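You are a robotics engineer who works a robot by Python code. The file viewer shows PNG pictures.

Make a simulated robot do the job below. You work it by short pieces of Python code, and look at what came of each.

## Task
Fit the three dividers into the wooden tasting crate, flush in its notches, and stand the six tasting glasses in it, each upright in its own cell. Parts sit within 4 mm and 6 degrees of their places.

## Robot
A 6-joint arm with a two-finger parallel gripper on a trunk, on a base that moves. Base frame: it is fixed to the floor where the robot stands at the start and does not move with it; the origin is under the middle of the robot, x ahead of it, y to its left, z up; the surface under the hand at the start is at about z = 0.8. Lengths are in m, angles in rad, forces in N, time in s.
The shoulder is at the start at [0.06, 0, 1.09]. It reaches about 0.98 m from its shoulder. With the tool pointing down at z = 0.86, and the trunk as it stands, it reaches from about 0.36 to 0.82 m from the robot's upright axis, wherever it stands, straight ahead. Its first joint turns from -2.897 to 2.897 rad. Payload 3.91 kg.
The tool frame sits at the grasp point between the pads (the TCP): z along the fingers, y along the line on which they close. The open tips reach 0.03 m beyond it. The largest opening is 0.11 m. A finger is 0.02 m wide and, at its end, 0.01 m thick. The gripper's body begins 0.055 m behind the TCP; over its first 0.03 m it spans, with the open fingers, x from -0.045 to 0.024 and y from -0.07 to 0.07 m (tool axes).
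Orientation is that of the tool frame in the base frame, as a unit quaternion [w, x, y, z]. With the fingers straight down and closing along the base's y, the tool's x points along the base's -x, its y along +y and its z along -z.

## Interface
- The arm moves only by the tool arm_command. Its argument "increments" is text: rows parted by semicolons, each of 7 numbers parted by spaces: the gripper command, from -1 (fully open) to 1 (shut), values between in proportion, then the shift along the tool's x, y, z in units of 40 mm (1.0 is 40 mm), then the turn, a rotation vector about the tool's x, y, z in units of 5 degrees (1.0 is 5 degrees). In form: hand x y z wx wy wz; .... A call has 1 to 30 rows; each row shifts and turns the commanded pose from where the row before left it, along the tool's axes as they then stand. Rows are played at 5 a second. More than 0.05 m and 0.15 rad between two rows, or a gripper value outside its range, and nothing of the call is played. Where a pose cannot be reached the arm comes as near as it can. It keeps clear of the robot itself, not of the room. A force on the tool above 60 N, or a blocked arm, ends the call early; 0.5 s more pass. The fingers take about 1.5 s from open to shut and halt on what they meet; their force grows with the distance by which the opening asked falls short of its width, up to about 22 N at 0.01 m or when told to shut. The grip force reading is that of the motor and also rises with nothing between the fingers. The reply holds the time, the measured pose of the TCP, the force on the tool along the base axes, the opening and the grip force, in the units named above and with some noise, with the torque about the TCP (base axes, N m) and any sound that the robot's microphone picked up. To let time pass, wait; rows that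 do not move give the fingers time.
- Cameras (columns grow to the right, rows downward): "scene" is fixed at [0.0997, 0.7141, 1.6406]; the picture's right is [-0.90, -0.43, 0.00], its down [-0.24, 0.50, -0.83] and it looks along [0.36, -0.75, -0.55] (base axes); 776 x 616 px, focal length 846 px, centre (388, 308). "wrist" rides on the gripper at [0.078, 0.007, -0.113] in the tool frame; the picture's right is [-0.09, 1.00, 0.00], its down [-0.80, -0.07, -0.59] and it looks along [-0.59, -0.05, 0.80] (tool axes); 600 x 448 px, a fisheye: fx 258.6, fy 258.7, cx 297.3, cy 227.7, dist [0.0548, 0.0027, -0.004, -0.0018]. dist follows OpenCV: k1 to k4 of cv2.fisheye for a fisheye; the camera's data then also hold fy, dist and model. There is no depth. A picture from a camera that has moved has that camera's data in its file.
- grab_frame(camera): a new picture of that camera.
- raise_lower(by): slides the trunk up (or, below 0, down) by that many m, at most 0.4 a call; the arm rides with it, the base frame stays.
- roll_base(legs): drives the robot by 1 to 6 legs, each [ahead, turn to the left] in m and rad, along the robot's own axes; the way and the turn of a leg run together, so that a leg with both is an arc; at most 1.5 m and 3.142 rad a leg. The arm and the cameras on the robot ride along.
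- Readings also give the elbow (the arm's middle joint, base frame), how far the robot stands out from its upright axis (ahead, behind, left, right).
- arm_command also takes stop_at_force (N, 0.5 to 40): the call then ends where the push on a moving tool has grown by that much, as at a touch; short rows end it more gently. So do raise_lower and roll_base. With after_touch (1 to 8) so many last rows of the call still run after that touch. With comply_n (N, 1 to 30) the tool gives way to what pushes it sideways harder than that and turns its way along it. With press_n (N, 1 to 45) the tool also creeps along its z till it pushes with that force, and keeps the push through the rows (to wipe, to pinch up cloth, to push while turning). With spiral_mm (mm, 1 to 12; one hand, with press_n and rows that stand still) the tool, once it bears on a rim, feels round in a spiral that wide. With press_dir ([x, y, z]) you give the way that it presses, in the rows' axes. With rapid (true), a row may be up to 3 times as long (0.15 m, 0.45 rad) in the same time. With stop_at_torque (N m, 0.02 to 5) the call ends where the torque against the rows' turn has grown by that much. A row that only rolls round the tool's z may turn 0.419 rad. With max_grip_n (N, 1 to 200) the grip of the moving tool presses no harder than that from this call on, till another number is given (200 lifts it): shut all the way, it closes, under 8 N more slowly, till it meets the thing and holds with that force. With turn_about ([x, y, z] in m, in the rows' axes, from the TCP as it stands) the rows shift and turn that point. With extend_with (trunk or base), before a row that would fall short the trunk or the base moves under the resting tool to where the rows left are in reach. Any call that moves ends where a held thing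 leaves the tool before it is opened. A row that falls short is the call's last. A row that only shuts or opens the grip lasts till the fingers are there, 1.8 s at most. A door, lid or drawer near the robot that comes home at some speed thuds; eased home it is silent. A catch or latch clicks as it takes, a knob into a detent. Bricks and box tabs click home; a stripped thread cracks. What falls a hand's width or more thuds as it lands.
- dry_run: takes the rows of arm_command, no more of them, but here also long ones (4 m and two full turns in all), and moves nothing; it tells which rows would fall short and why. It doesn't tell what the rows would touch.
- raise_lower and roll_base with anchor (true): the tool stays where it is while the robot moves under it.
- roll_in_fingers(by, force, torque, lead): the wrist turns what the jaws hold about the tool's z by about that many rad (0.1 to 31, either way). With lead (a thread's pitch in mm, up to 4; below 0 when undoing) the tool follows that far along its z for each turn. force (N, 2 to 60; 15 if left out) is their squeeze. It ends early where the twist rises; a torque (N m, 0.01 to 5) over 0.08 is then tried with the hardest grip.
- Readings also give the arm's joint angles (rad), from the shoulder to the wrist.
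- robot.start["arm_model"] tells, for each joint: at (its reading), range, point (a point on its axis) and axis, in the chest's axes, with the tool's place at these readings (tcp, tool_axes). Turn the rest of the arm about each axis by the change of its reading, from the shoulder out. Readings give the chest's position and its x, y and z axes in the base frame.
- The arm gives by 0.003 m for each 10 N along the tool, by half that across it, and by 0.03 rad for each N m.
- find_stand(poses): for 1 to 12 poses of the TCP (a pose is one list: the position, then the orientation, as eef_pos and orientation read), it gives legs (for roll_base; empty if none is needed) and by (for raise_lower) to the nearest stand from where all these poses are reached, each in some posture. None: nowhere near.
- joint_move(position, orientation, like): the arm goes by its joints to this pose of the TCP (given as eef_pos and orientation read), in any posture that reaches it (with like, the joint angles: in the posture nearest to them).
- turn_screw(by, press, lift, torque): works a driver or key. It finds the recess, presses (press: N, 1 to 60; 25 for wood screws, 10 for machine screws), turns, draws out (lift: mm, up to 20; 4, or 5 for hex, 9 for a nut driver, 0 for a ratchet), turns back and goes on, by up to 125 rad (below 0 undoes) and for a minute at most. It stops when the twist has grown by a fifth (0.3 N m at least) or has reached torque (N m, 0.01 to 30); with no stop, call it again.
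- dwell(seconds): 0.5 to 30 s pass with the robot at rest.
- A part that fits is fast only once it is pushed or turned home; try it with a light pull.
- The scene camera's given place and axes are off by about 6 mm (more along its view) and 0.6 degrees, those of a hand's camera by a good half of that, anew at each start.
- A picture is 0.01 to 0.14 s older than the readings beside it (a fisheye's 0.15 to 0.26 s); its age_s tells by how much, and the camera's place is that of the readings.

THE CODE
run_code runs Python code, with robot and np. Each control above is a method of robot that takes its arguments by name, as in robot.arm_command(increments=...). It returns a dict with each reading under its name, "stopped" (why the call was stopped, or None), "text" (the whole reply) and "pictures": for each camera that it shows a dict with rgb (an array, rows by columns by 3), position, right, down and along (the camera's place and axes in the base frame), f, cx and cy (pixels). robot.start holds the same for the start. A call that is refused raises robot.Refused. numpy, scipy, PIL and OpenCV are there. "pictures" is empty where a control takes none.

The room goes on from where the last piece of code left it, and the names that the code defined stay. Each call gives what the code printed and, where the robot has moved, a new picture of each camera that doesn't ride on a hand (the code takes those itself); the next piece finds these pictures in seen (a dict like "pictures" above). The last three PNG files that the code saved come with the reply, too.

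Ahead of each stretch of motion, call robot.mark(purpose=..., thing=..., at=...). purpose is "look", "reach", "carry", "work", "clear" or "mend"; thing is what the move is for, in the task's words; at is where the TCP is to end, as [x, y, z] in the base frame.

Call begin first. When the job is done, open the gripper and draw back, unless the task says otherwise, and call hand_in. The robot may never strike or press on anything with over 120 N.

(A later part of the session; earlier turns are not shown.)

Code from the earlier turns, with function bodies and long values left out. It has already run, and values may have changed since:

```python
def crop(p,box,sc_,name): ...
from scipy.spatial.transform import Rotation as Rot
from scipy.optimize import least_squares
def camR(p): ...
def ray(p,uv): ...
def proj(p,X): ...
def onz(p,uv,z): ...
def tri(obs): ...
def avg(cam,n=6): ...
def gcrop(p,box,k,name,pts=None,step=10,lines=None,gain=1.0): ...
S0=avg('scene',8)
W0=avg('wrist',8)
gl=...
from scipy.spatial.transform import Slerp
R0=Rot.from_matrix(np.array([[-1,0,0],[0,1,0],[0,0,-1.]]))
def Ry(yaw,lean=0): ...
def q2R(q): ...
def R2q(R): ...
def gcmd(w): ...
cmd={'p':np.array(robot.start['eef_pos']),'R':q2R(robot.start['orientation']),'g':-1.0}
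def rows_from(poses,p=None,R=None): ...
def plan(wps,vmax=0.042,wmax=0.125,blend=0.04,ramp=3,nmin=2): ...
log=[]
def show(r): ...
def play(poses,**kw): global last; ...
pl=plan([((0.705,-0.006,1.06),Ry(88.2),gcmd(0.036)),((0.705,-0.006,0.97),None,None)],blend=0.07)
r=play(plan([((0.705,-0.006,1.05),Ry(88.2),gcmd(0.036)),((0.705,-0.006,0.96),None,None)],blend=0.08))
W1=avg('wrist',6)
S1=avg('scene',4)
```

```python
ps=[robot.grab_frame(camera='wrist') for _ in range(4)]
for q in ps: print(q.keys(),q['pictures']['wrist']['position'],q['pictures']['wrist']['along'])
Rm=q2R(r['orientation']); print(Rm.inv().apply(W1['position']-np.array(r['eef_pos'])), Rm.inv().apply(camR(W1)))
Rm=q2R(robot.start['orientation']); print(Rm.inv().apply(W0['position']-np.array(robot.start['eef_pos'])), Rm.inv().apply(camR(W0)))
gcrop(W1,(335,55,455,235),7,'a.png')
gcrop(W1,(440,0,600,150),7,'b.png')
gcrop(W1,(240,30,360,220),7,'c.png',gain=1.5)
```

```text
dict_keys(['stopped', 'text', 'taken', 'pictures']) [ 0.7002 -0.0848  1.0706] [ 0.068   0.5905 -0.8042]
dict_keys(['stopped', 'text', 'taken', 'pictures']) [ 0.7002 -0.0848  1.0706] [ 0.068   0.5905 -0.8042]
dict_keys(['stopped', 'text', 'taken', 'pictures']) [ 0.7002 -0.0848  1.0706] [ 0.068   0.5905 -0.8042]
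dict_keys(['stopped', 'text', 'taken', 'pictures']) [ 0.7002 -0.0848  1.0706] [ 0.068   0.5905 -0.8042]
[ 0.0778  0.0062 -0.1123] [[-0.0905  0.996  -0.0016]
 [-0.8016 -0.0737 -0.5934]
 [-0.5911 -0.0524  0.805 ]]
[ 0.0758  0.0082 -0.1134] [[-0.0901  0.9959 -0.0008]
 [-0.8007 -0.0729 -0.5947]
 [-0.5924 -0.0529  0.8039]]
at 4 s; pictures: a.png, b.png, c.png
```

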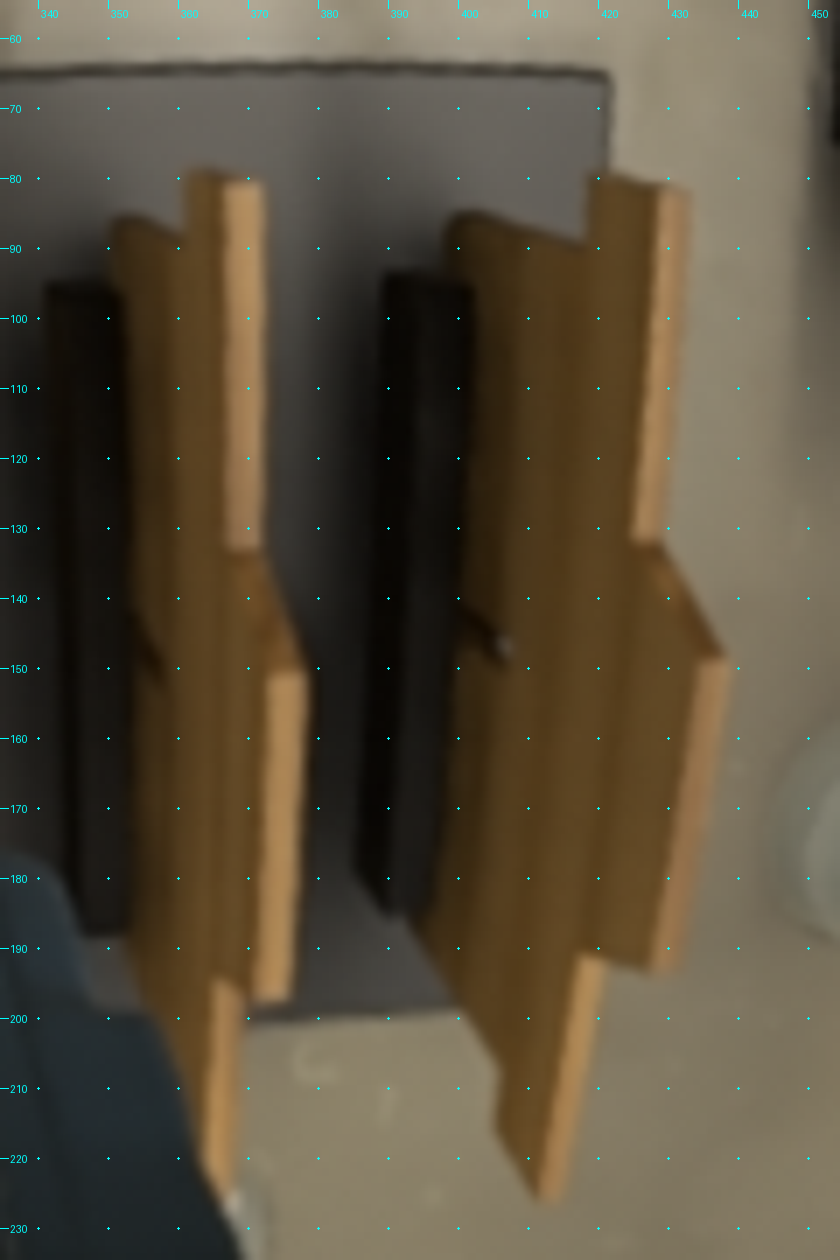

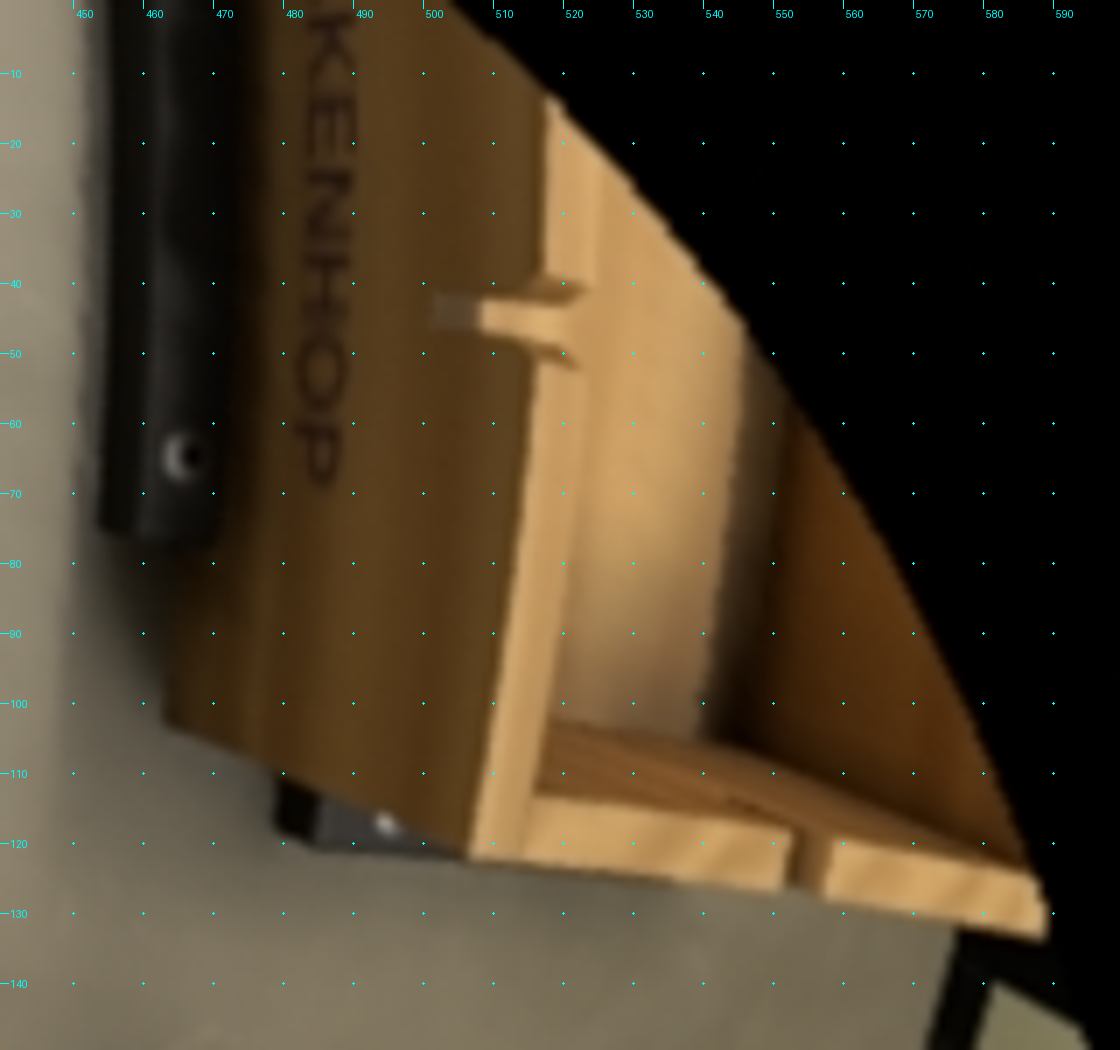

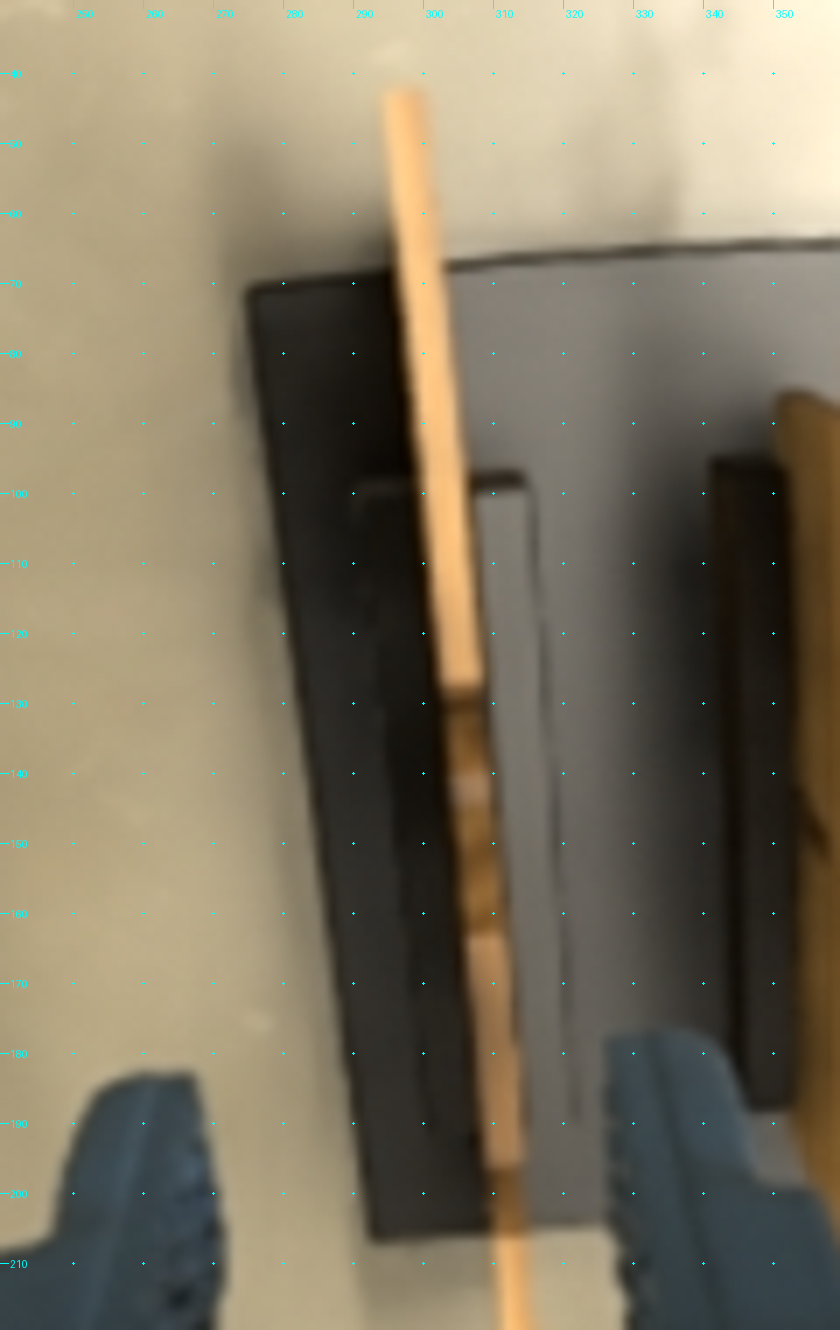

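```python
CT=np.array([0.078,0.007,-0.113])
M=np.array([[-0.0903,0.996,-0.0012],[-0.8011,-0.0733,-0.594],[-0.5918,-0.0526,0.8044]]); U,_,Vt=np.linalg.svd(M); CR=U@Vt  # cam axes in tool
def tool_of(p):
    U,_,Vt=np.linalg.svd(camR(p)); Rt=(U@Vt).T@CR
    return p['position']-Rt@CT,Rot.from_matrix(Rt)
def corr(p,c):
    q=dict(p); Rc=camR(p); q['position']=p['position']+c[:3]@Rc
    Rn=Rot.from_rotvec(c[3:6]).as_matrix()@Rc; q['right'],q['down'],q['along']=Rn; return q
V={'S':S0,'W0':W0,'W1':W1}
O={'c--':{'S':(498.8,378.7),'W0':(325.2,137)},'c-+':{'S':(442.2,464.2),'W0':(441,136.5),'W1':(589,134)},'c+-':{'S':(413.3,352.2),'W0':(326.7,209.8)},
'c++':{'S':(348.3,430.3),'W1':(506.5,122.3)},'b++':{'S':(349.8,473),'W1':(462.8,102.7)},
's1':{'S':(490.2,432),'W0':(346.2,121)},'s2':{'S':(459.7,481.3),'W0':(404.7,121)},'b-+':{'S':(439.7,506.5),'W0':(422.3,124.8)},'floor':{'S':(415.5,393.5),'W0':(332,187.5)},
'Ae-':{'S':(308,401),'W1':(430.8,81.3)},'Ae+':{'S':(251.8,461.8),'W1':(412.7,226.2)},'At-':{'S':(288.3,410.5),'W1':(436.3,148.6)},'At+':{'S':(271.5,428),'W1':(429.3,193.5)},
'Be-':{'S':(278,390.5),'W1':(369.3,80.5)},'Bt-':{'S':(257,399),'W1':(375.5,150.6)},'Bt+':{'S':(240,416.3),'W1':(373.3,197.6)},
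'Le-':{'S':(261,369),'W1':(297,42.3)},'Lt-':{'S':(224.8,391),'W1':(308.8,163)},'Lt+':{'S':(212.8,402.5),'W1':(311.6,196.2)},'Ls-':{'S':(236,393),'W1':(305.5,127.7)},
'G5r':{'S':(321.5,428.7),'W0':(486,219.5),'W1':(540,250)},'G5b':{'S':(325,516),'W0':(449.7,181),'W1':(462,172.5)},
'G6r':{'S':(187.3,432),'W0':(492.5,269)},'G1b':{'S':(493.7,341.5),'W0':(232,168.5)},'G2b':{'S':(379.8,308),'W0':(250.5,251)},'G4b':{'S':(331.3,401.3),'W0':(359.5,226.5)},
'rack':{'S':(266.3,512.8),'W0':(454.3,206.6)}}
def BA(O,V,extra=None):
    names=list(O); X0=np.array([tri([(V[v],uv) for v,uv in O[n].items()])[0] for n in names])
    def res(x):
        cs,cw=x[:6],x[6:12]; X=x[12:].reshape(-1,3); Vc={k:corr(p,cs if k[0]=='S' else cw) for k,p in V.items()}
        out=[cs[:3]/0.005,cs[3:]/0.008,cw[:3]/0.0025,cw[3:]/0.005]
        for n,P in zip(names,X):
            for v,uv in O[n].items(): out.append((proj(Vc[v],P)[0]-uv)/0.5)
        if extra: out.append(extra(cs,cw))
        return np.concatenate(out)
    s=least_squares(res,np.r_[np.zeros(12),X0.ravel()],x_scale=0.001)
    sd=np.sqrt(np.diag(np.linalg.inv(s.jac.T@s.jac)))
    print('cs',s.x[:6],'cw',s.x[6:12],'sd',sd[6:12],'rms',np.sqrt(np.mean(s.fun[12:]**2))*0.5)
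    return s.x[:6],s.x[6:12],dict(zip(names,s.x[12:].reshape(-1,3)))
cs,cw,X=BA(O,V)
for k,v in X.items(): print(k,v)
print(tool_of(W0)[0],tool_of(W1)[0],np.degrees((tool_of(W1)[1]*cmd['R'].inv()).as_rotvec()))
# fingers in tool frame
TC=dict(W1); TC['position']=CT; TC['right'],TC['down'],TC['along']=CR
for c in (np.zeros(6),cw):
    print(onz(corr(TC,c),[(267.2,183),(326.2,177.7),(213.3,189.3),(384.3,174.5)],0.03))
```

```text
cs [-0.0016  0.0041 -0.0007 -0.0025  0.0021  0.0127] cw [-0.0017  0.0008 -0.0004 -0.0011  0.0034 -0.002 ] sd [0.0016 0.002  0.0021 0.003  0.0031 0.0032] rms 0.1538143958080926
c-- [ 0.3779 -0.2321  0.8741]
c-+ [ 0.3815 -0.0303  0.8759]
c+- [ 0.5164 -0.2346  0.8744]
c++ [ 0.5203 -0.0334  0.8747]
b++ [ 0.5194 -0.034   0.796 ]
s1 [ 0.3693 -0.1872  0.8102]
s2 [ 0.3717 -0.0748  0.8099]
b-+ [ 0.3821 -0.0315  0.7974]
floor [ 0.5032 -0.2174  0.8114]
Ae- [ 0.6013 -0.0645  0.8726]
Ae+ [0.6037 0.0732 0.8726]
At- [ 0.6021 -0.0154  0.892 ]
At+ [0.6027 0.0247 0.8922]
Be- [ 0.6511 -0.0653  0.8728]
Bt- [ 0.6523 -0.0164  0.8927]
Bt+ [0.6528 0.024  0.8923]
Le- [ 0.7004 -0.0969  0.8728]
Lt- [ 0.7022 -0.0112  0.8922]
Lt+ [0.7027 0.017  0.8924]
Ls- [ 0.7016 -0.0332  0.873 ]
G5r [0.5089 0.0532 0.9506]
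G5b [0.5086 0.0537 0.8004]
G6r [0.6488 0.1318 0.9517]
G1b [ 0.447  -0.416   0.8007]
G2b [ 0.6664 -0.4203  0.8015]
G4b [ 0.6159 -0.1533  0.801 ]
rack [0.5794 0.0845 0.8014]
[ 0.3328 -0.2703  1.1659] [ 0.7092 -0.007   0.9576] [0.0362 0.1073 0.1673]
[[ 0.0086 -0.0177  0.03  ]
 [ 0.0089  0.0186  0.03  ]
 [ 0.0081 -0.0531  0.03  ]
 [ 0.0087  0.0551  0.03  ]]
[[ 0.0083 -0.0201  0.03  ]
 [ 0.0085  0.0164  0.03  ]
 [ 0.0079 -0.0557  0.03  ]
 [ 0.0082  0.0531  0.03  ]]
at 4 s; pictures: none, as the robot has not moved
```

```python
def fing(cs,cw):
    P=onz(corr(TC,cw),[(267.2,183),(326.2,177.7),(213.3,189.3),(384.3,174.5)],0.03)
    return np.array([(P[0,1]+P[1,1])/2/0.0003,(P[2,1]+P[3,1])/2/0.0004,((P[3,1]-P[2,1])-(P[1,1]-P[0,1])-0.0743)/0.001,(P[:,0].mean()-0.009)/0.0012])
cs,cw,X=BA(O,V,fing)
for k,v in X.items(): print(k,v)
print(onz(corr(TC,cw),[(267.2,183),(326.2,177.7),(213.3,189.3),(384.3,174.5)],0.03))
Wc=corr(W1,cw); Sc=corr(S1,cs)
zs=X['Le-'][2]
L=onz(Wc,[(297,42.3),(302.8,100),(305.5,127.7),(313.3,220),(316,256)],zs); print(L, np.degrees(np.arctan(np.polyfit(L[:,1],L[:,0],1)[0])))
p,R=tool_of(W1)
pts=[p+R.apply([x,y,0.03]) for x in(-.01,.01) for y in(-.0276,-.0176,.0176,.0276)]
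gcrop(Sc,(160,300,280,420),8,'a.png',pts=proj(Sc,pts))
```

```text
cs [-0.0023  0.0044  0.0011 -0.0036  0.0004  0.0107] cw [ 0.0004  0.0012 -0.0023 -0.0021  0.0072 -0.0031] sd [0.0005 0.001  0.0015 0.0026 0.0024 0.003 ] rms 0.17546130449057898
c-- [ 0.3767 -0.2312  0.8763]
c-+ [ 0.3808 -0.0302  0.8776]
c+- [ 0.5148 -0.2342  0.8766]
c++ [ 0.5192 -0.0337  0.8766]
b++ [ 0.5184 -0.0345  0.7981]
s1 [ 0.3682 -0.1865  0.8125]
s2 [ 0.3709 -0.0745  0.8122]
b-+ [ 0.3814 -0.0313  0.7997]
floor [ 0.5018 -0.2171  0.8137]
Ae- [ 0.5998 -0.065   0.8746]
Ae+ [0.6027 0.0723 0.8745]
At- [ 0.6007 -0.016   0.894 ]
At+ [0.6015 0.024  0.8941]
Be- [ 0.6495 -0.0659  0.8749]
Bt- [ 0.6508 -0.0172  0.8947]
Bt+ [0.6514 0.0231 0.8943]
Le- [ 0.6986 -0.0976  0.8749]
Lt- [ 0.7006 -0.0121  0.8942]
Lt+ [0.7012 0.016  0.8944]
Ls- [ 0.6999 -0.034   0.8751]
G5r [0.508  0.0527 0.9522]
G5b [0.5078 0.0531 0.8023]
G6r [0.6477 0.1306 0.9533]
G1b [ 0.4453 -0.4155  0.8028]
G2b [ 0.6641 -0.4203  0.8039]
G4b [ 0.6143 -0.1536  0.8033]
rack [0.5784 0.0836 0.8034]
[[ 0.0082 -0.0187  0.03  ]
 [ 0.0084  0.0182  0.03  ]
 [ 0.0079 -0.0548  0.03  ]
 [ 0.008   0.0553  0.03  ]]
[[ 0.6985 -0.0977  0.8749]
 [ 0.6996 -0.0555  0.8749]
 [ 0.7    -0.0339  0.8749]
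 [ 0.7023  0.0526  0.8749]
 [ 0.7034  0.0983  0.8749]] 1.441491190954334
at 4 s; pictures: a.png
```

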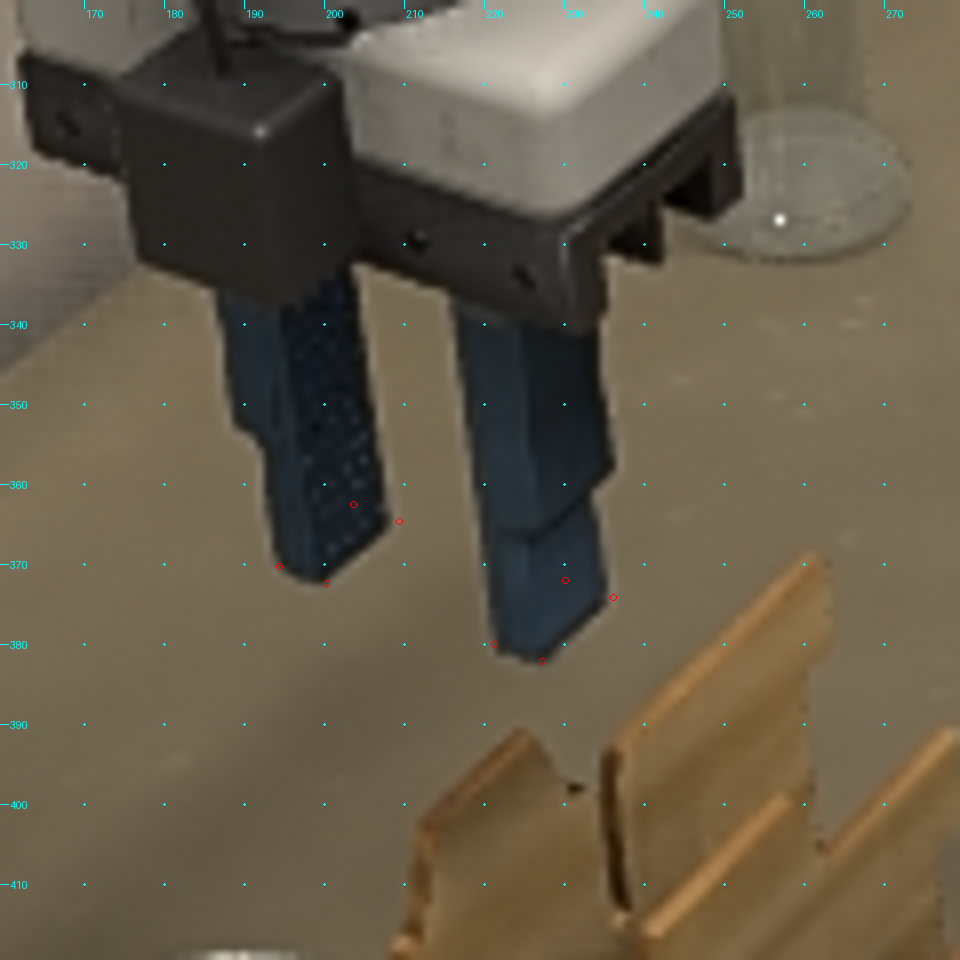

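```python
am=robot.start['arm_model']
def fk(r):
    T=np.eye(4)
    for q,a,pt,ax in zip(r['joint angles'],am['at'],am['point'],am['axis']):
        ax=np.array(ax,float)
        if not ax.any(): continue
        Rj=Rot.from_rotvec(ax/np.linalg.norm(ax)*(q-a)).as_matrix(); Tj=np.eye(4);Tj[:3,:3]=Rj;Tj[:3,3]=np.array(pt)-Rj@pt; T=T@Tj
    C=np.array(r['chest axes']).T
    return C@(T[:3,:3]@am['tcp']+T[:3,3])+r['chest position'],Rot.from_matrix(C@T[:3,:3]@np.array(am['tool_axes']).T)
def cmp_(W):
    p,R=tool_of(W); pf,Rf=fk(last)
    print('cam-cmd',np.round((p-cmd['p'])*1e3,1),np.round(np.degrees((R*cmd['R'].inv()).as_rotvec()),2),'fk-cmd',np.round((pf-cmd['p'])*1e3,1),np.round(np.degrees((Rf*cmd['R'].inv()).as_rotvec()),2))
cmd['p'],cmd['R']=tool_of(W1); cmp_(W1)
tgt=(0.7009,0.002,0.888)
robot.mark(purpose='reach',thing='long divider',at=list(tgt))
r=play(plan([((0.7009,0.002,0.925),Ry(88.65),gcmd(0.03)),(tgt,None,gcmd(0.022))],vmax=0.022,blend=0.015))
W2=avg('wrist',4); cmp_(W2); Wc=corr(W2,cw)
gcrop(W2,(200,0,440,280),4,'a.png',pts=proj(Wc,[X[k] for k in X if k[0] in 'ABL']))
```

```text
cam-cmd [0. 0. 0.] [0. 0. 0.] fk-cmd [-1.2 -0.  -0.1] [ 0.06  0.1  -0.14]
t 5.7 pos [0.6999, 0.0011, 0.8892] err mm [-1.  -0.9  1.2] rot err deg [ 0.16 -0.   -0.43] F [0.2, 1.0, -0.1] T [0.0, -0.01, -0.02] open 0.0221 gf 0.0 stopped None
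{"joints allow a turn about the tool's z of": [4.538, -1.396]}
cam-cmd [-0.5 -0.4  0.7] [ 0.25  0.02 -0.31] fk-cmd [-1.7  0.2  1.2] [ 0.13  0.09 -0.36]
at 6 s; pictures: scene, a.png
```

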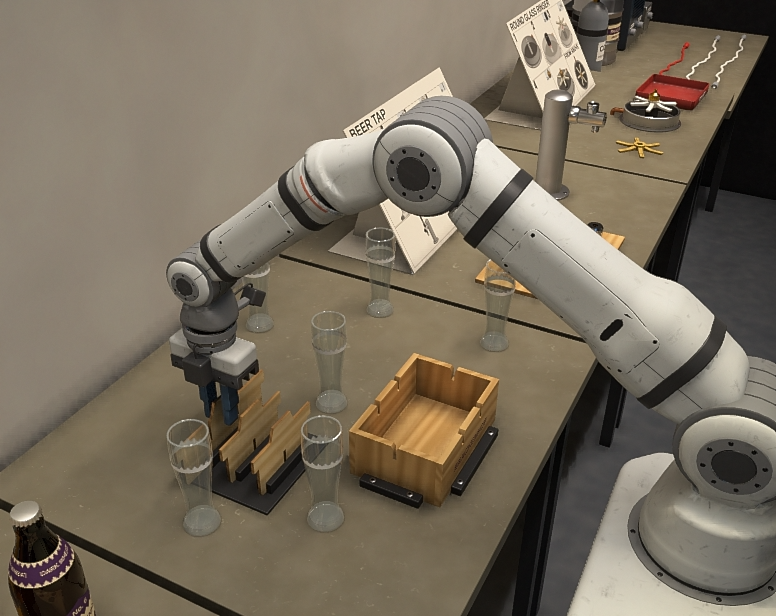

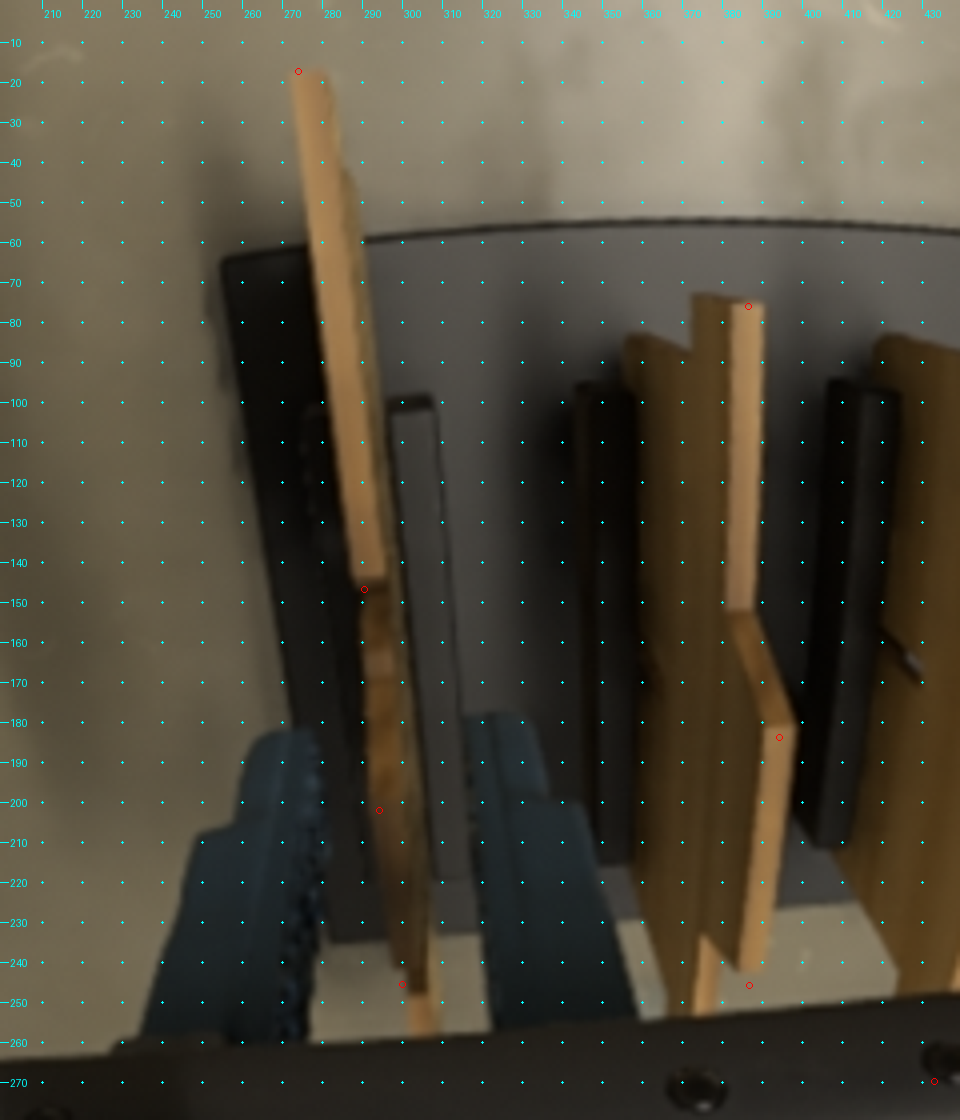

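```python
r=play([(cmd['p'],cmd['R'],1.0)])
W3=avg('wrist',4); cmp_(W3); Wc=corr(W3,cw)
gcrop(W3,(200,0,440,280),4,'a.png',pts=proj(Wc,[X[k] for k in X if k[0] in 'ABL']))
```

```text
t 6.5 pos [0.7001, 0.0013, 0.889] err mm [-0.8 -0.7  1. ] rot err deg [-0.33 -0.16 -0.43] F [-0.7, 0.8, 0.3] T [0.03, 0.02, -0.01] open 0.0035 gf 21.9 stopped None
{'mean force': [0.32, -0.03, 0.08], "joints allow a turn about the tool's z of": [4.538, -1.396]}
cam-cmd [0.1 0.5 2.4] [-0.21 -0.22 -0.34] fk-cmd [-1.4 -0.7  1.2] [-0.31 -0.19 -0.49]
at 7 s; pictures: scene, a.png
```

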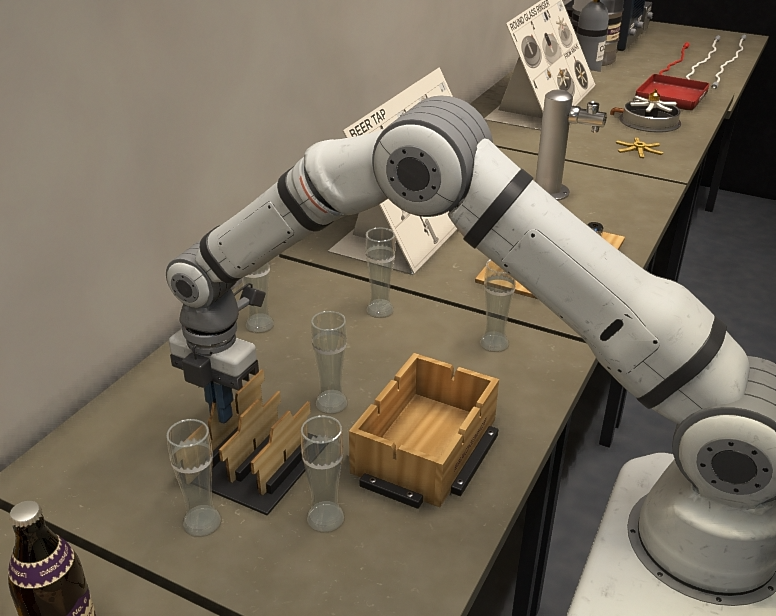

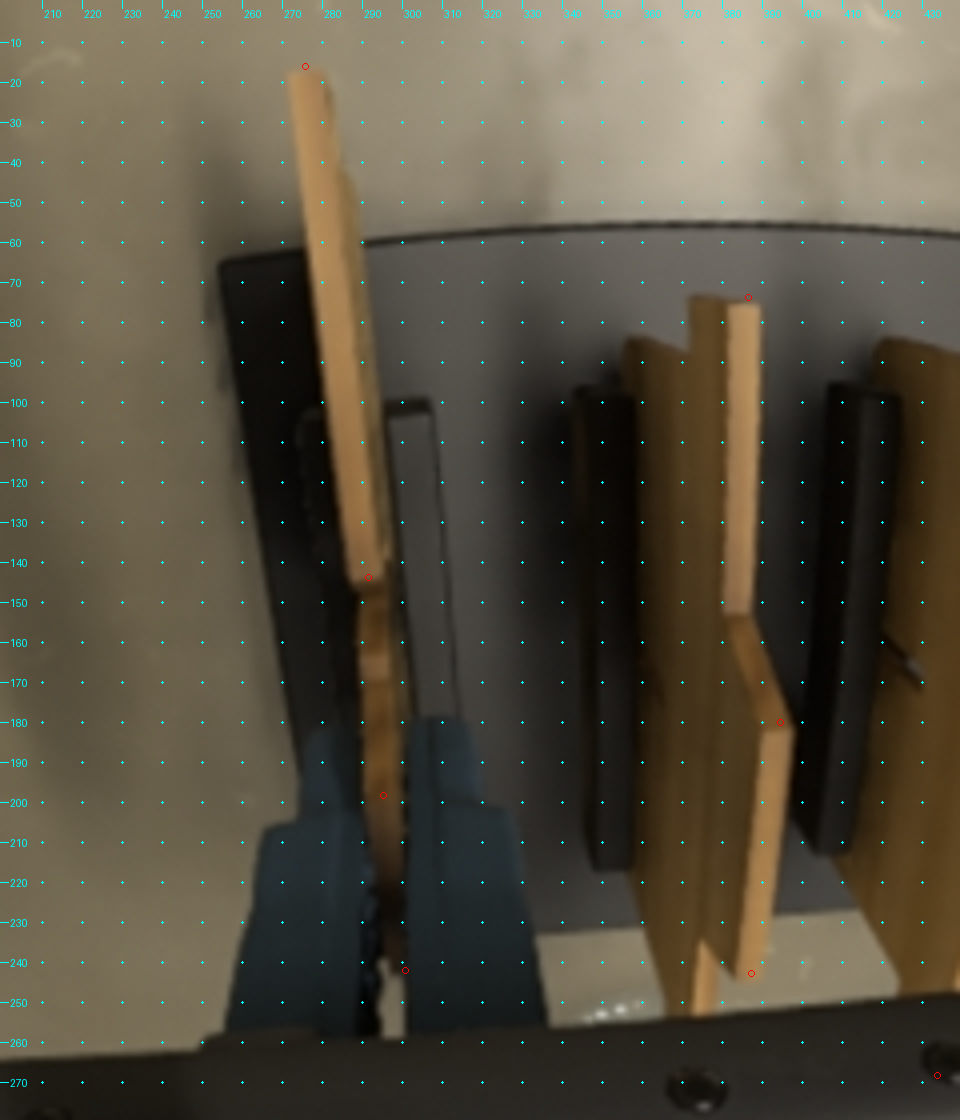

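```python
cmd['p']=cmd['p']+np.array([-0.0005,-0.0003,0.001]); cmd['R']=Rot.from_rotvec(np.radians([0,-0.06,-0.3]))*cmd['R']
CC=np.array([0.4479,-0.1323]); CY=-1.3
robot.mark(purpose='carry',thing='long divider',at=[CC[0],CC[1],0.891])
p0=cmd['p'].copy()
pl=plan([(p0+[0,0,0.06],None,None,0),((p0[0],p0[1],1.075),None,None,0.06),((CC[0],CC[1],1.075),Ry(90+CY),None,0.06),((CC[0],CC[1],0.977),None,None)],vmax=0.04,ramp=4)
print(len(pl)); r=play(pl)
W4=avg('wrist',6); S4=avg('scene',6); cmp_(W4)
crop(W4,(0,0,600,448),2,'a.png'); gcrop(S4,(335,280,515,520),5,'b.png')
```

```text
18
t 10.6 pos [0.4482, -0.1307, 0.9789] err mm [0.3 1.6 1.9] rot err deg [-0.08  0.41  0.  ] F [-0.2, -0.6, -0.5] T [0.01, 0.02, 0.0] open 0.0035 gf 21.4 stopped None
{"joints allow a turn about the tool's z of": [4.887, -1.047]}
cam-cmd [1.  1.8 0.1] [0.01 0.1  0.22] fk-cmd [-1.3  1.7 -0.4] [0.03 0.32 0.03]
at 11 s; pictures: scene, a.png, b.png
```

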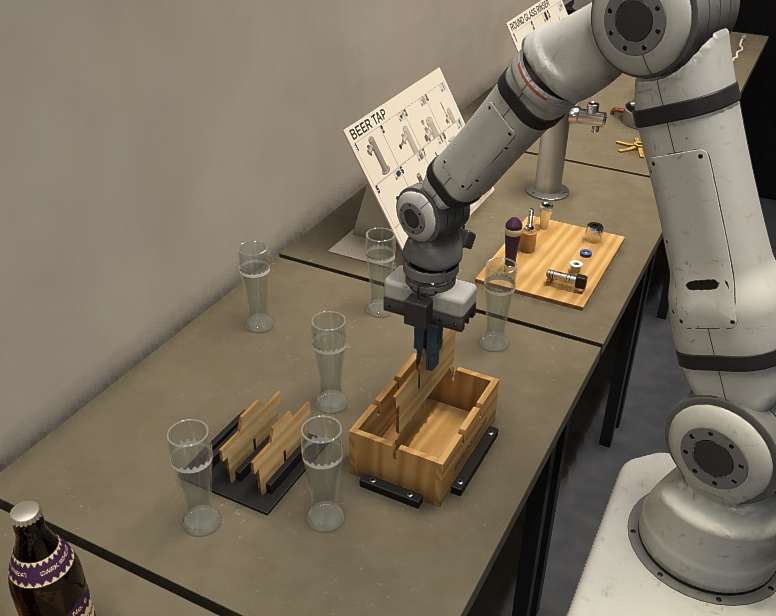

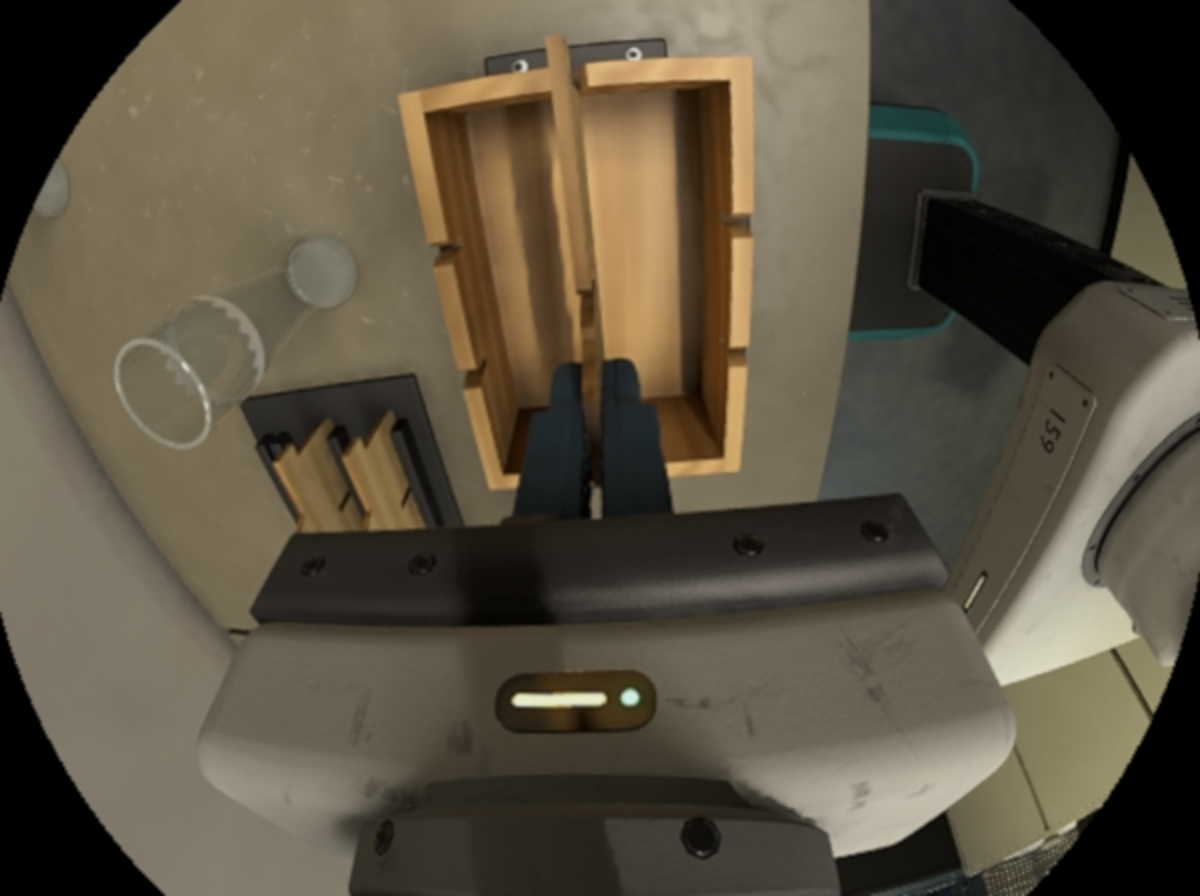

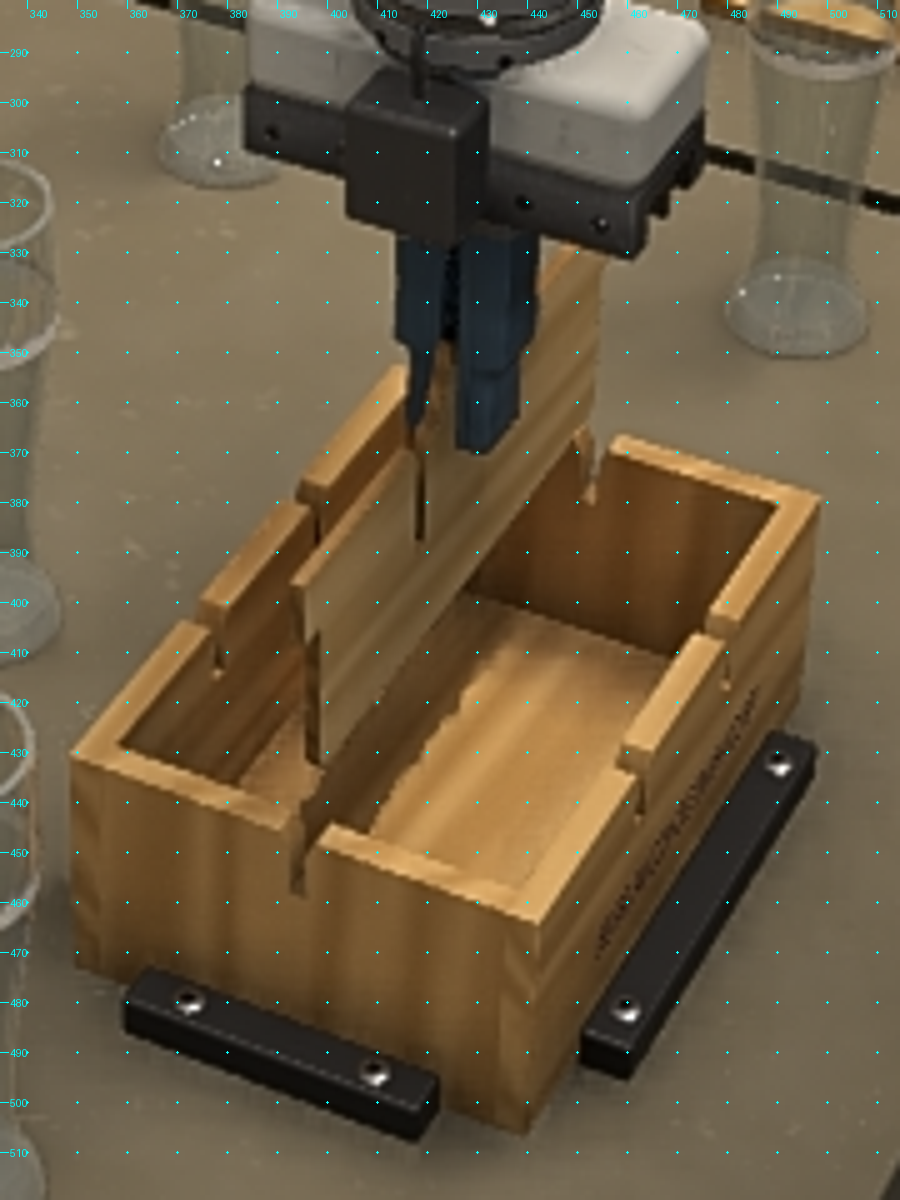

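```python
gcrop(W4,(190,10,390,140),6,'a.png'); gcrop(W4,(200,120,400,250),6,'b.png'); gcrop(W4,(0,60,220,280),5,'c.png')
```

```text
at 11 s; pictures: a.png, b.png, c.png
```

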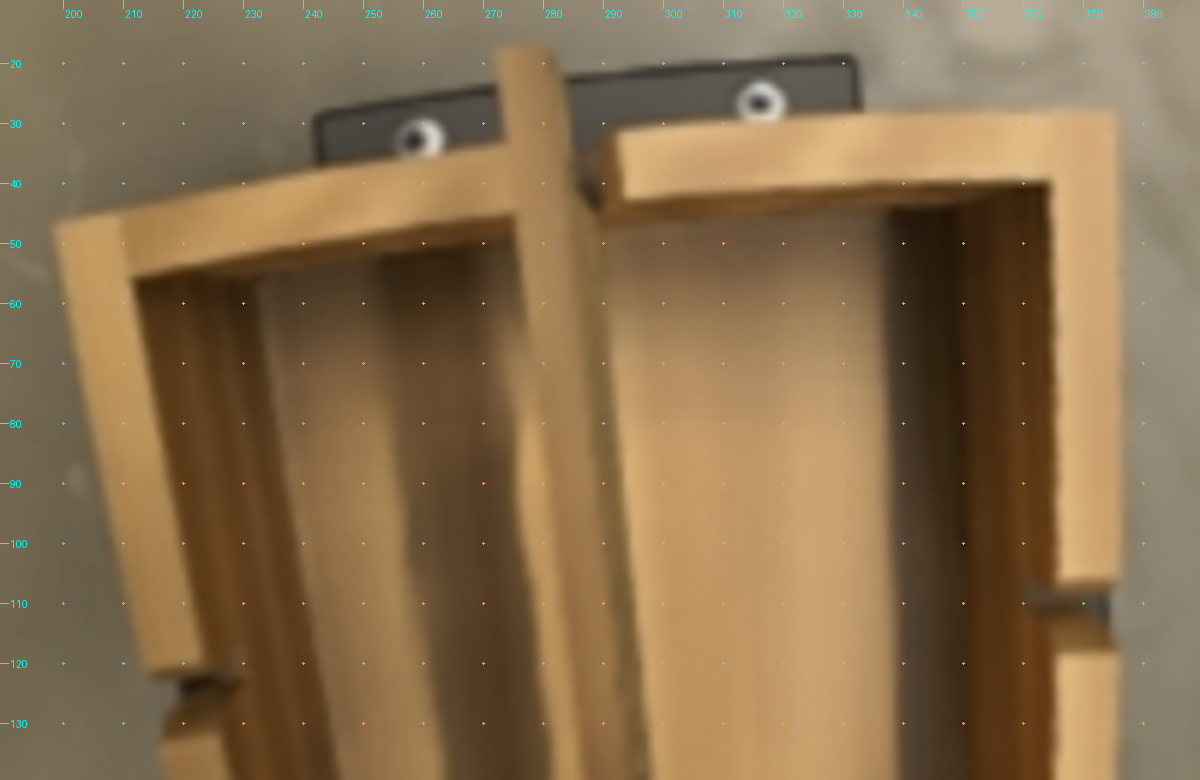

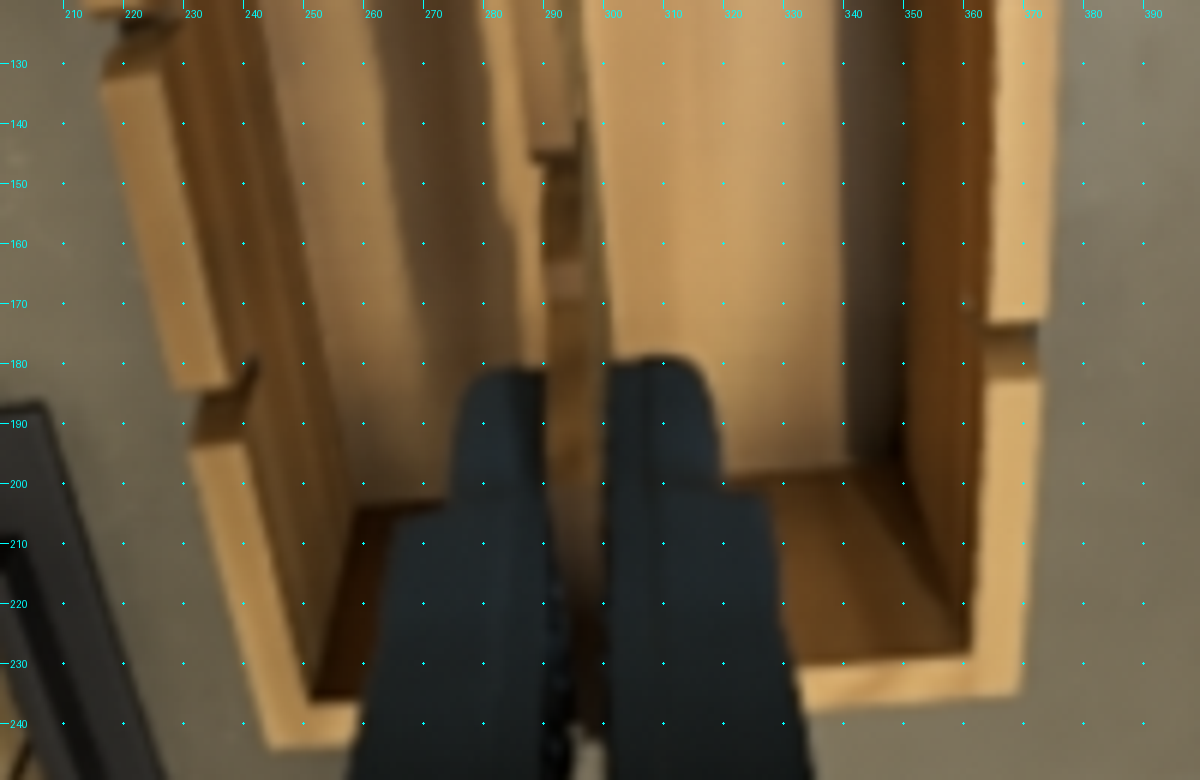

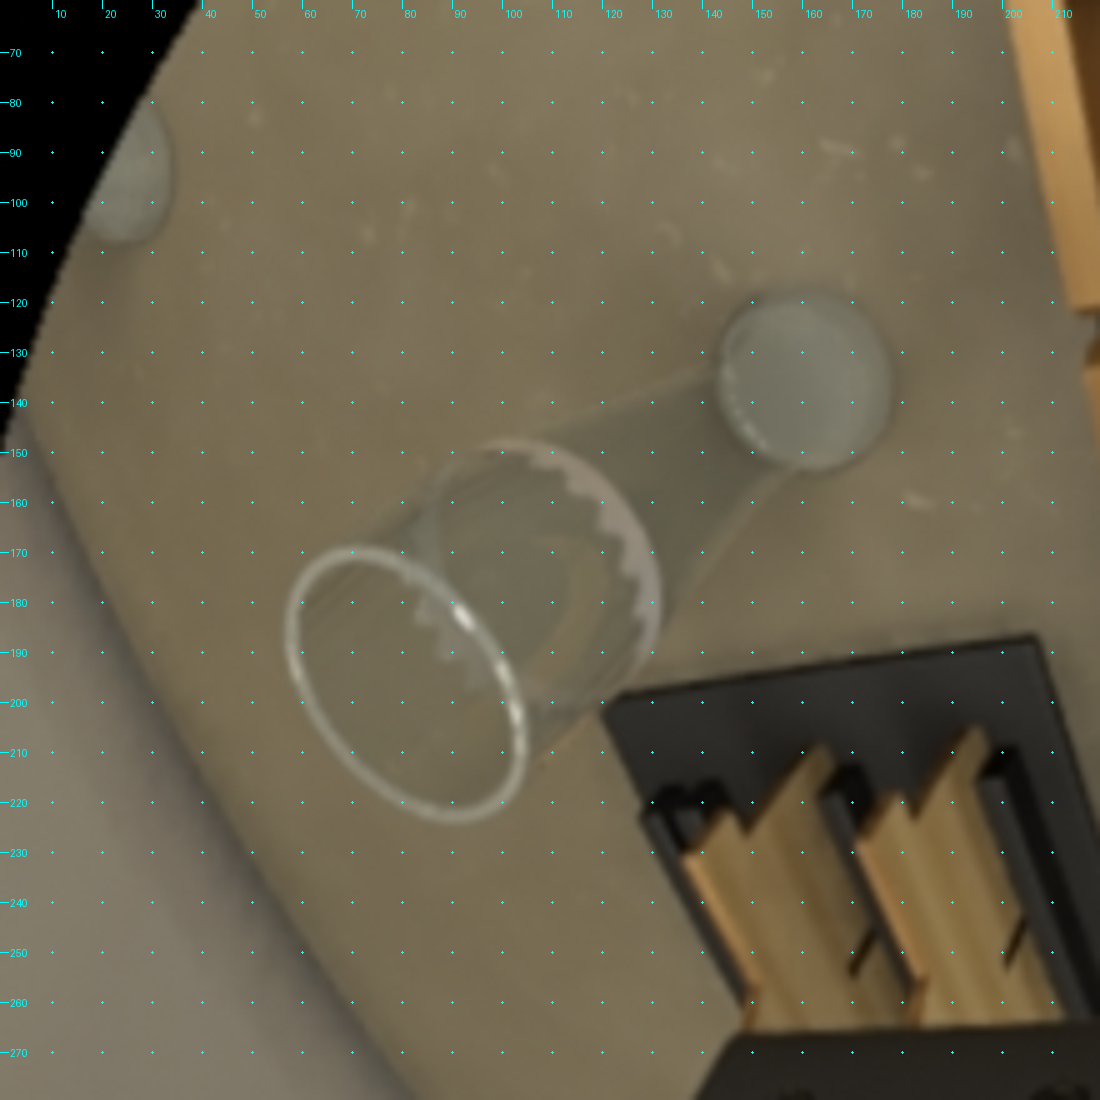

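```python
def camat(p,R,cw_,base=None):
    q=dict(W1 if base is None else base); q['position']=p+R.apply(CT); q['right'],q['down'],q['along']=R.apply(CR); return corr(q,cw_)
def prior(W,r):
    p,R=tool_of(W); return (p+np.array(r['eef_pos']))/2, Rot.concatenate([R,q2R(r['orientation'])]).mean()
TP={'W0':prior(W0,robot.start),'W1':prior(W1,log[0][1]),'W4':prior(W4,log[3][1])}
a,b=prior(W2,log[1][1]),prior(W3,log[2][1]); TP['W3']=((a[0]+b[0])/2,Rot.concatenate([a[1],b[1]]).mean())
def add(v,d):
    for k,uv in d.items(): O.setdefault(k,{})[v]=uv
O.pop('floor',None)
add('W4',{'c+-':(198.3,47),'c--':(375.7,28),'c-+':(369.3,235),'c++':(244.5,244.3),'i+-':(211.5,56),'i--':(364.5,39.5),'i-+':(361.2,228.3),'i++':(251,236.5),
 'n--':(370.7,112.15),'n-+':(368.65,177.65),'n+-':(219.8,126.35),'n++':(234.1,188.8),'f++':(258.5,204.3),'f-+':(350,196.5),'Be-':(137.3,230.3),'Ae-':(172,228),'G4r':(80.5,196.3),'G4b':(160.8,135.7)})
add('S',{'i+-':(416.5,357.5),'i--':(490,379.7),'i++':(358,428.3),'G4r':(328.2,320.2),'f+-':(415.5,393.5)})
add('W0',{'i--':(331.5,142),'i-+':(435,141.8),'i+-':(332.3,204.6)}); add('W1',{'i++':(515.7,113)})
add('W3',{'Le-':(276,17.3),'Ls-':(291.3,144.5),'Be-':(385.3,75.3),'Bt-':(393.7,181.3),'Bt+':(386.8,243.8)})
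K=np.array([CC[0],CC[1],np.radians(CY),0.069,0.1003,0.009,0.8768,0.031,0.807,0.799])
def kw(K,x,y,z): c,s=np.cos(K[2]),np.sin(K[2]); return np.array([K[0]+c*x-s*y,K[1]+s*x+c*y,z])
iscr=lambda n:len(n)==3 and n[0] in 'cinfb' and n[1] in '+-'
def kp(K,n):
    sx=1 if n[1]=='+' else -1; sy=1 if n[2]=='+' else -1; a,b,w=K[3:6]
    x,y,z={'c':(a,b,K[6]),'b':(a,b,K[9]),'i':(a-w,b-w,K[6]),'f':(a-w,b-w,K[8]),'n':(a-w/2,K[7],K[6])}[n[0]]
    return kw(K,sx*x,sy*y,z)
def BA2():
    vs=list(TP); names=[n for n in O if not iscr(n)]
    V0={v:camat(*TP[v],cw) for v in vs}; V0['S']=corr(S0,cs)
    X0=np.array([tri([(V0[v],uv) for v,uv in O[n].items()])[0] for n in names]); nv=len(vs)
    def un(x): 
        d=x[22:22+6*nv].reshape(-1,6)
        return x[:6],x[6:12],x[12:22],d,{v:(TP[v][0]+e[:3],Rot.from_rotvec(e[3:])*TP[v][1]) for v,e in zip(vs,d)},dict(zip(names,x[22+6*nv:].reshape(-1,3)))
    def res(x):
        cs,cw,K,d,T,X=un(x); Vc={v:camat(*T[v],cw) for v in vs}; Vc['S']=corr(S0,cs)
        out=[cs[:3]/0.005,cs[3:]/0.008,cw[:3]/0.0025,cw[3:]/0.005,d[:,:3].ravel()/0.0006,d[:,3:].ravel()/0.0025,fing(cs,cw)]
        for v in Vc:
            ns=[n for n in O if v in O[n]]
            out.append(((proj(Vc[v],[kp(K,n) if iscr(n) else X[n] for n in ns])-[O[n][v] for n in ns])/0.4).ravel())
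        return np.concatenate(out)
    s=least_squares(res,np.r_[cs,cw,K,np.zeros(6*nv),X0.ravel()],x_scale=0.001)
    o=un(s.x); f=s.fun[16+6*nv:]*0.4; print('cs',o[0],'\ncw',o[1],'\nK',o[2],'\nd',o[3],'rms',f.std(),abs(f).max())
    return o[0],o[1],o[2],o[4],o[5]
cs,cw,K,T,X=BA2()
for k,v in X.items(): print(k,v)
def incrate(P): P=np.atleast_2d(P); return Rot.from_euler('z',-K[2]).apply(P-[K[0],K[1],K[6]])
held={k:T['W3'][1].inv().apply(X[k]-T['W3'][0]) for k in X if k[0]=='L'}
for k,v in held.items(): print(k,'tool',v,'crate',incrate(T['W4'][0]+T['W4'][1].apply(v)))
print('tool in crate',incrate(T['W4'][0]),np.degrees((T['W4'][1]*Ry(90+np.degrees(K[2])).inv()).as_rotvec()),'at grasp',np.degrees((T['W3'][1]*Ry(90+np.degrees(K[2])).inv()).as_rotvec()))
Sc=corr(S4,cs)
def onplane(p,uv,P0,n): d=ray(p,uv); t=((P0-p['position'])@n)/(d@n); return p['position']+d*t[:,None]
pts=[T['W4'][0]+T['W4'][1].apply([x,0.002,z]) for x,z in[(-.1,.0145),(.1,.0145),(-.089,.085),(.089,.085),(-.1,.032),(-.031,.05)]]
gcrop(S4,(380,320,470,450),8,'a.png',pts=proj(Sc,pts))
```

```text
cs [ 0.0002  0.0062  0.0002 -0.0044  0.0018  0.0092] 
cw [ 0.0008  0.0008 -0.003   0.0002  0.0081 -0.0004] 
K [ 0.4474 -0.1328 -0.0228  0.0692  0.1002  0.0095  0.8757  0.031   0.8064  0.7978] 
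d [[ 0.0003  0.0001 -0.0004  0.0003  0.0003 -0.0018]
 [ 0.0001 -0.0001 -0.0004  0.0011 -0.0021 -0.0003]
 [-0.0007 -0.0004  0.0002 -0.0004  0.0004 -0.0009]
 [ 0.0004  0.0004  0.0007 -0.0005  0.0001  0.0015]] rms 0.2213528608331542 0.6663336230065511
s1 [ 0.3678 -0.1872  0.8108]
s2 [ 0.3704 -0.0749  0.8106]
Ae- [ 0.5993 -0.0651  0.8737]
Ae+ [0.602  0.0725 0.8739]
At- [ 0.6002 -0.0162  0.8932]
At+ [0.6009 0.024  0.8934]
Be- [ 0.6493 -0.0662  0.8734]
Bt- [ 0.6504 -0.0173  0.8939]
Bt+ [0.6509 0.0232 0.8938]
Le- [ 0.6984 -0.098   0.8741]
Lt- [ 0.7004 -0.0121  0.8937]
Lt+ [0.7009 0.0162 0.894 ]
Ls- [ 0.6998 -0.0343  0.8743]
G5r [0.5071 0.0524 0.9515]
G5b [0.5075 0.053  0.8012]
G6r [0.6474 0.1304 0.9524]
G1b [ 0.4454 -0.4172  0.8007]
G2b [ 0.6647 -0.4218  0.8024]
G4b [ 0.614  -0.1542  0.802 ]
rack [0.5784 0.0833 0.8021]
G4r [ 0.6146 -0.1551  0.9516]
Le- tool [ 0.1001 -0.0005  0.016 ] crate [[ 0.0009 -0.0983  0.0866]]
Lt- tool [ 0.0141 -0.0001 -0.0037] crate [[ 0.0005 -0.0124  0.1062]]
Lt+ tool [-0.0141  0.0002 -0.004 ] crate [[0.0001 0.0159 0.1065]]
Ls- tool [ 0.0363 -0.0001  0.0158] crate [[ 0.0004 -0.0346  0.0868]]
tool in crate [[0.0003 0.0017 0.1025]] [-0.0546  0.2765  0.0691] at grasp [-0.061  -0.084  -0.3343]
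at 11 s; pictures: a.png
```

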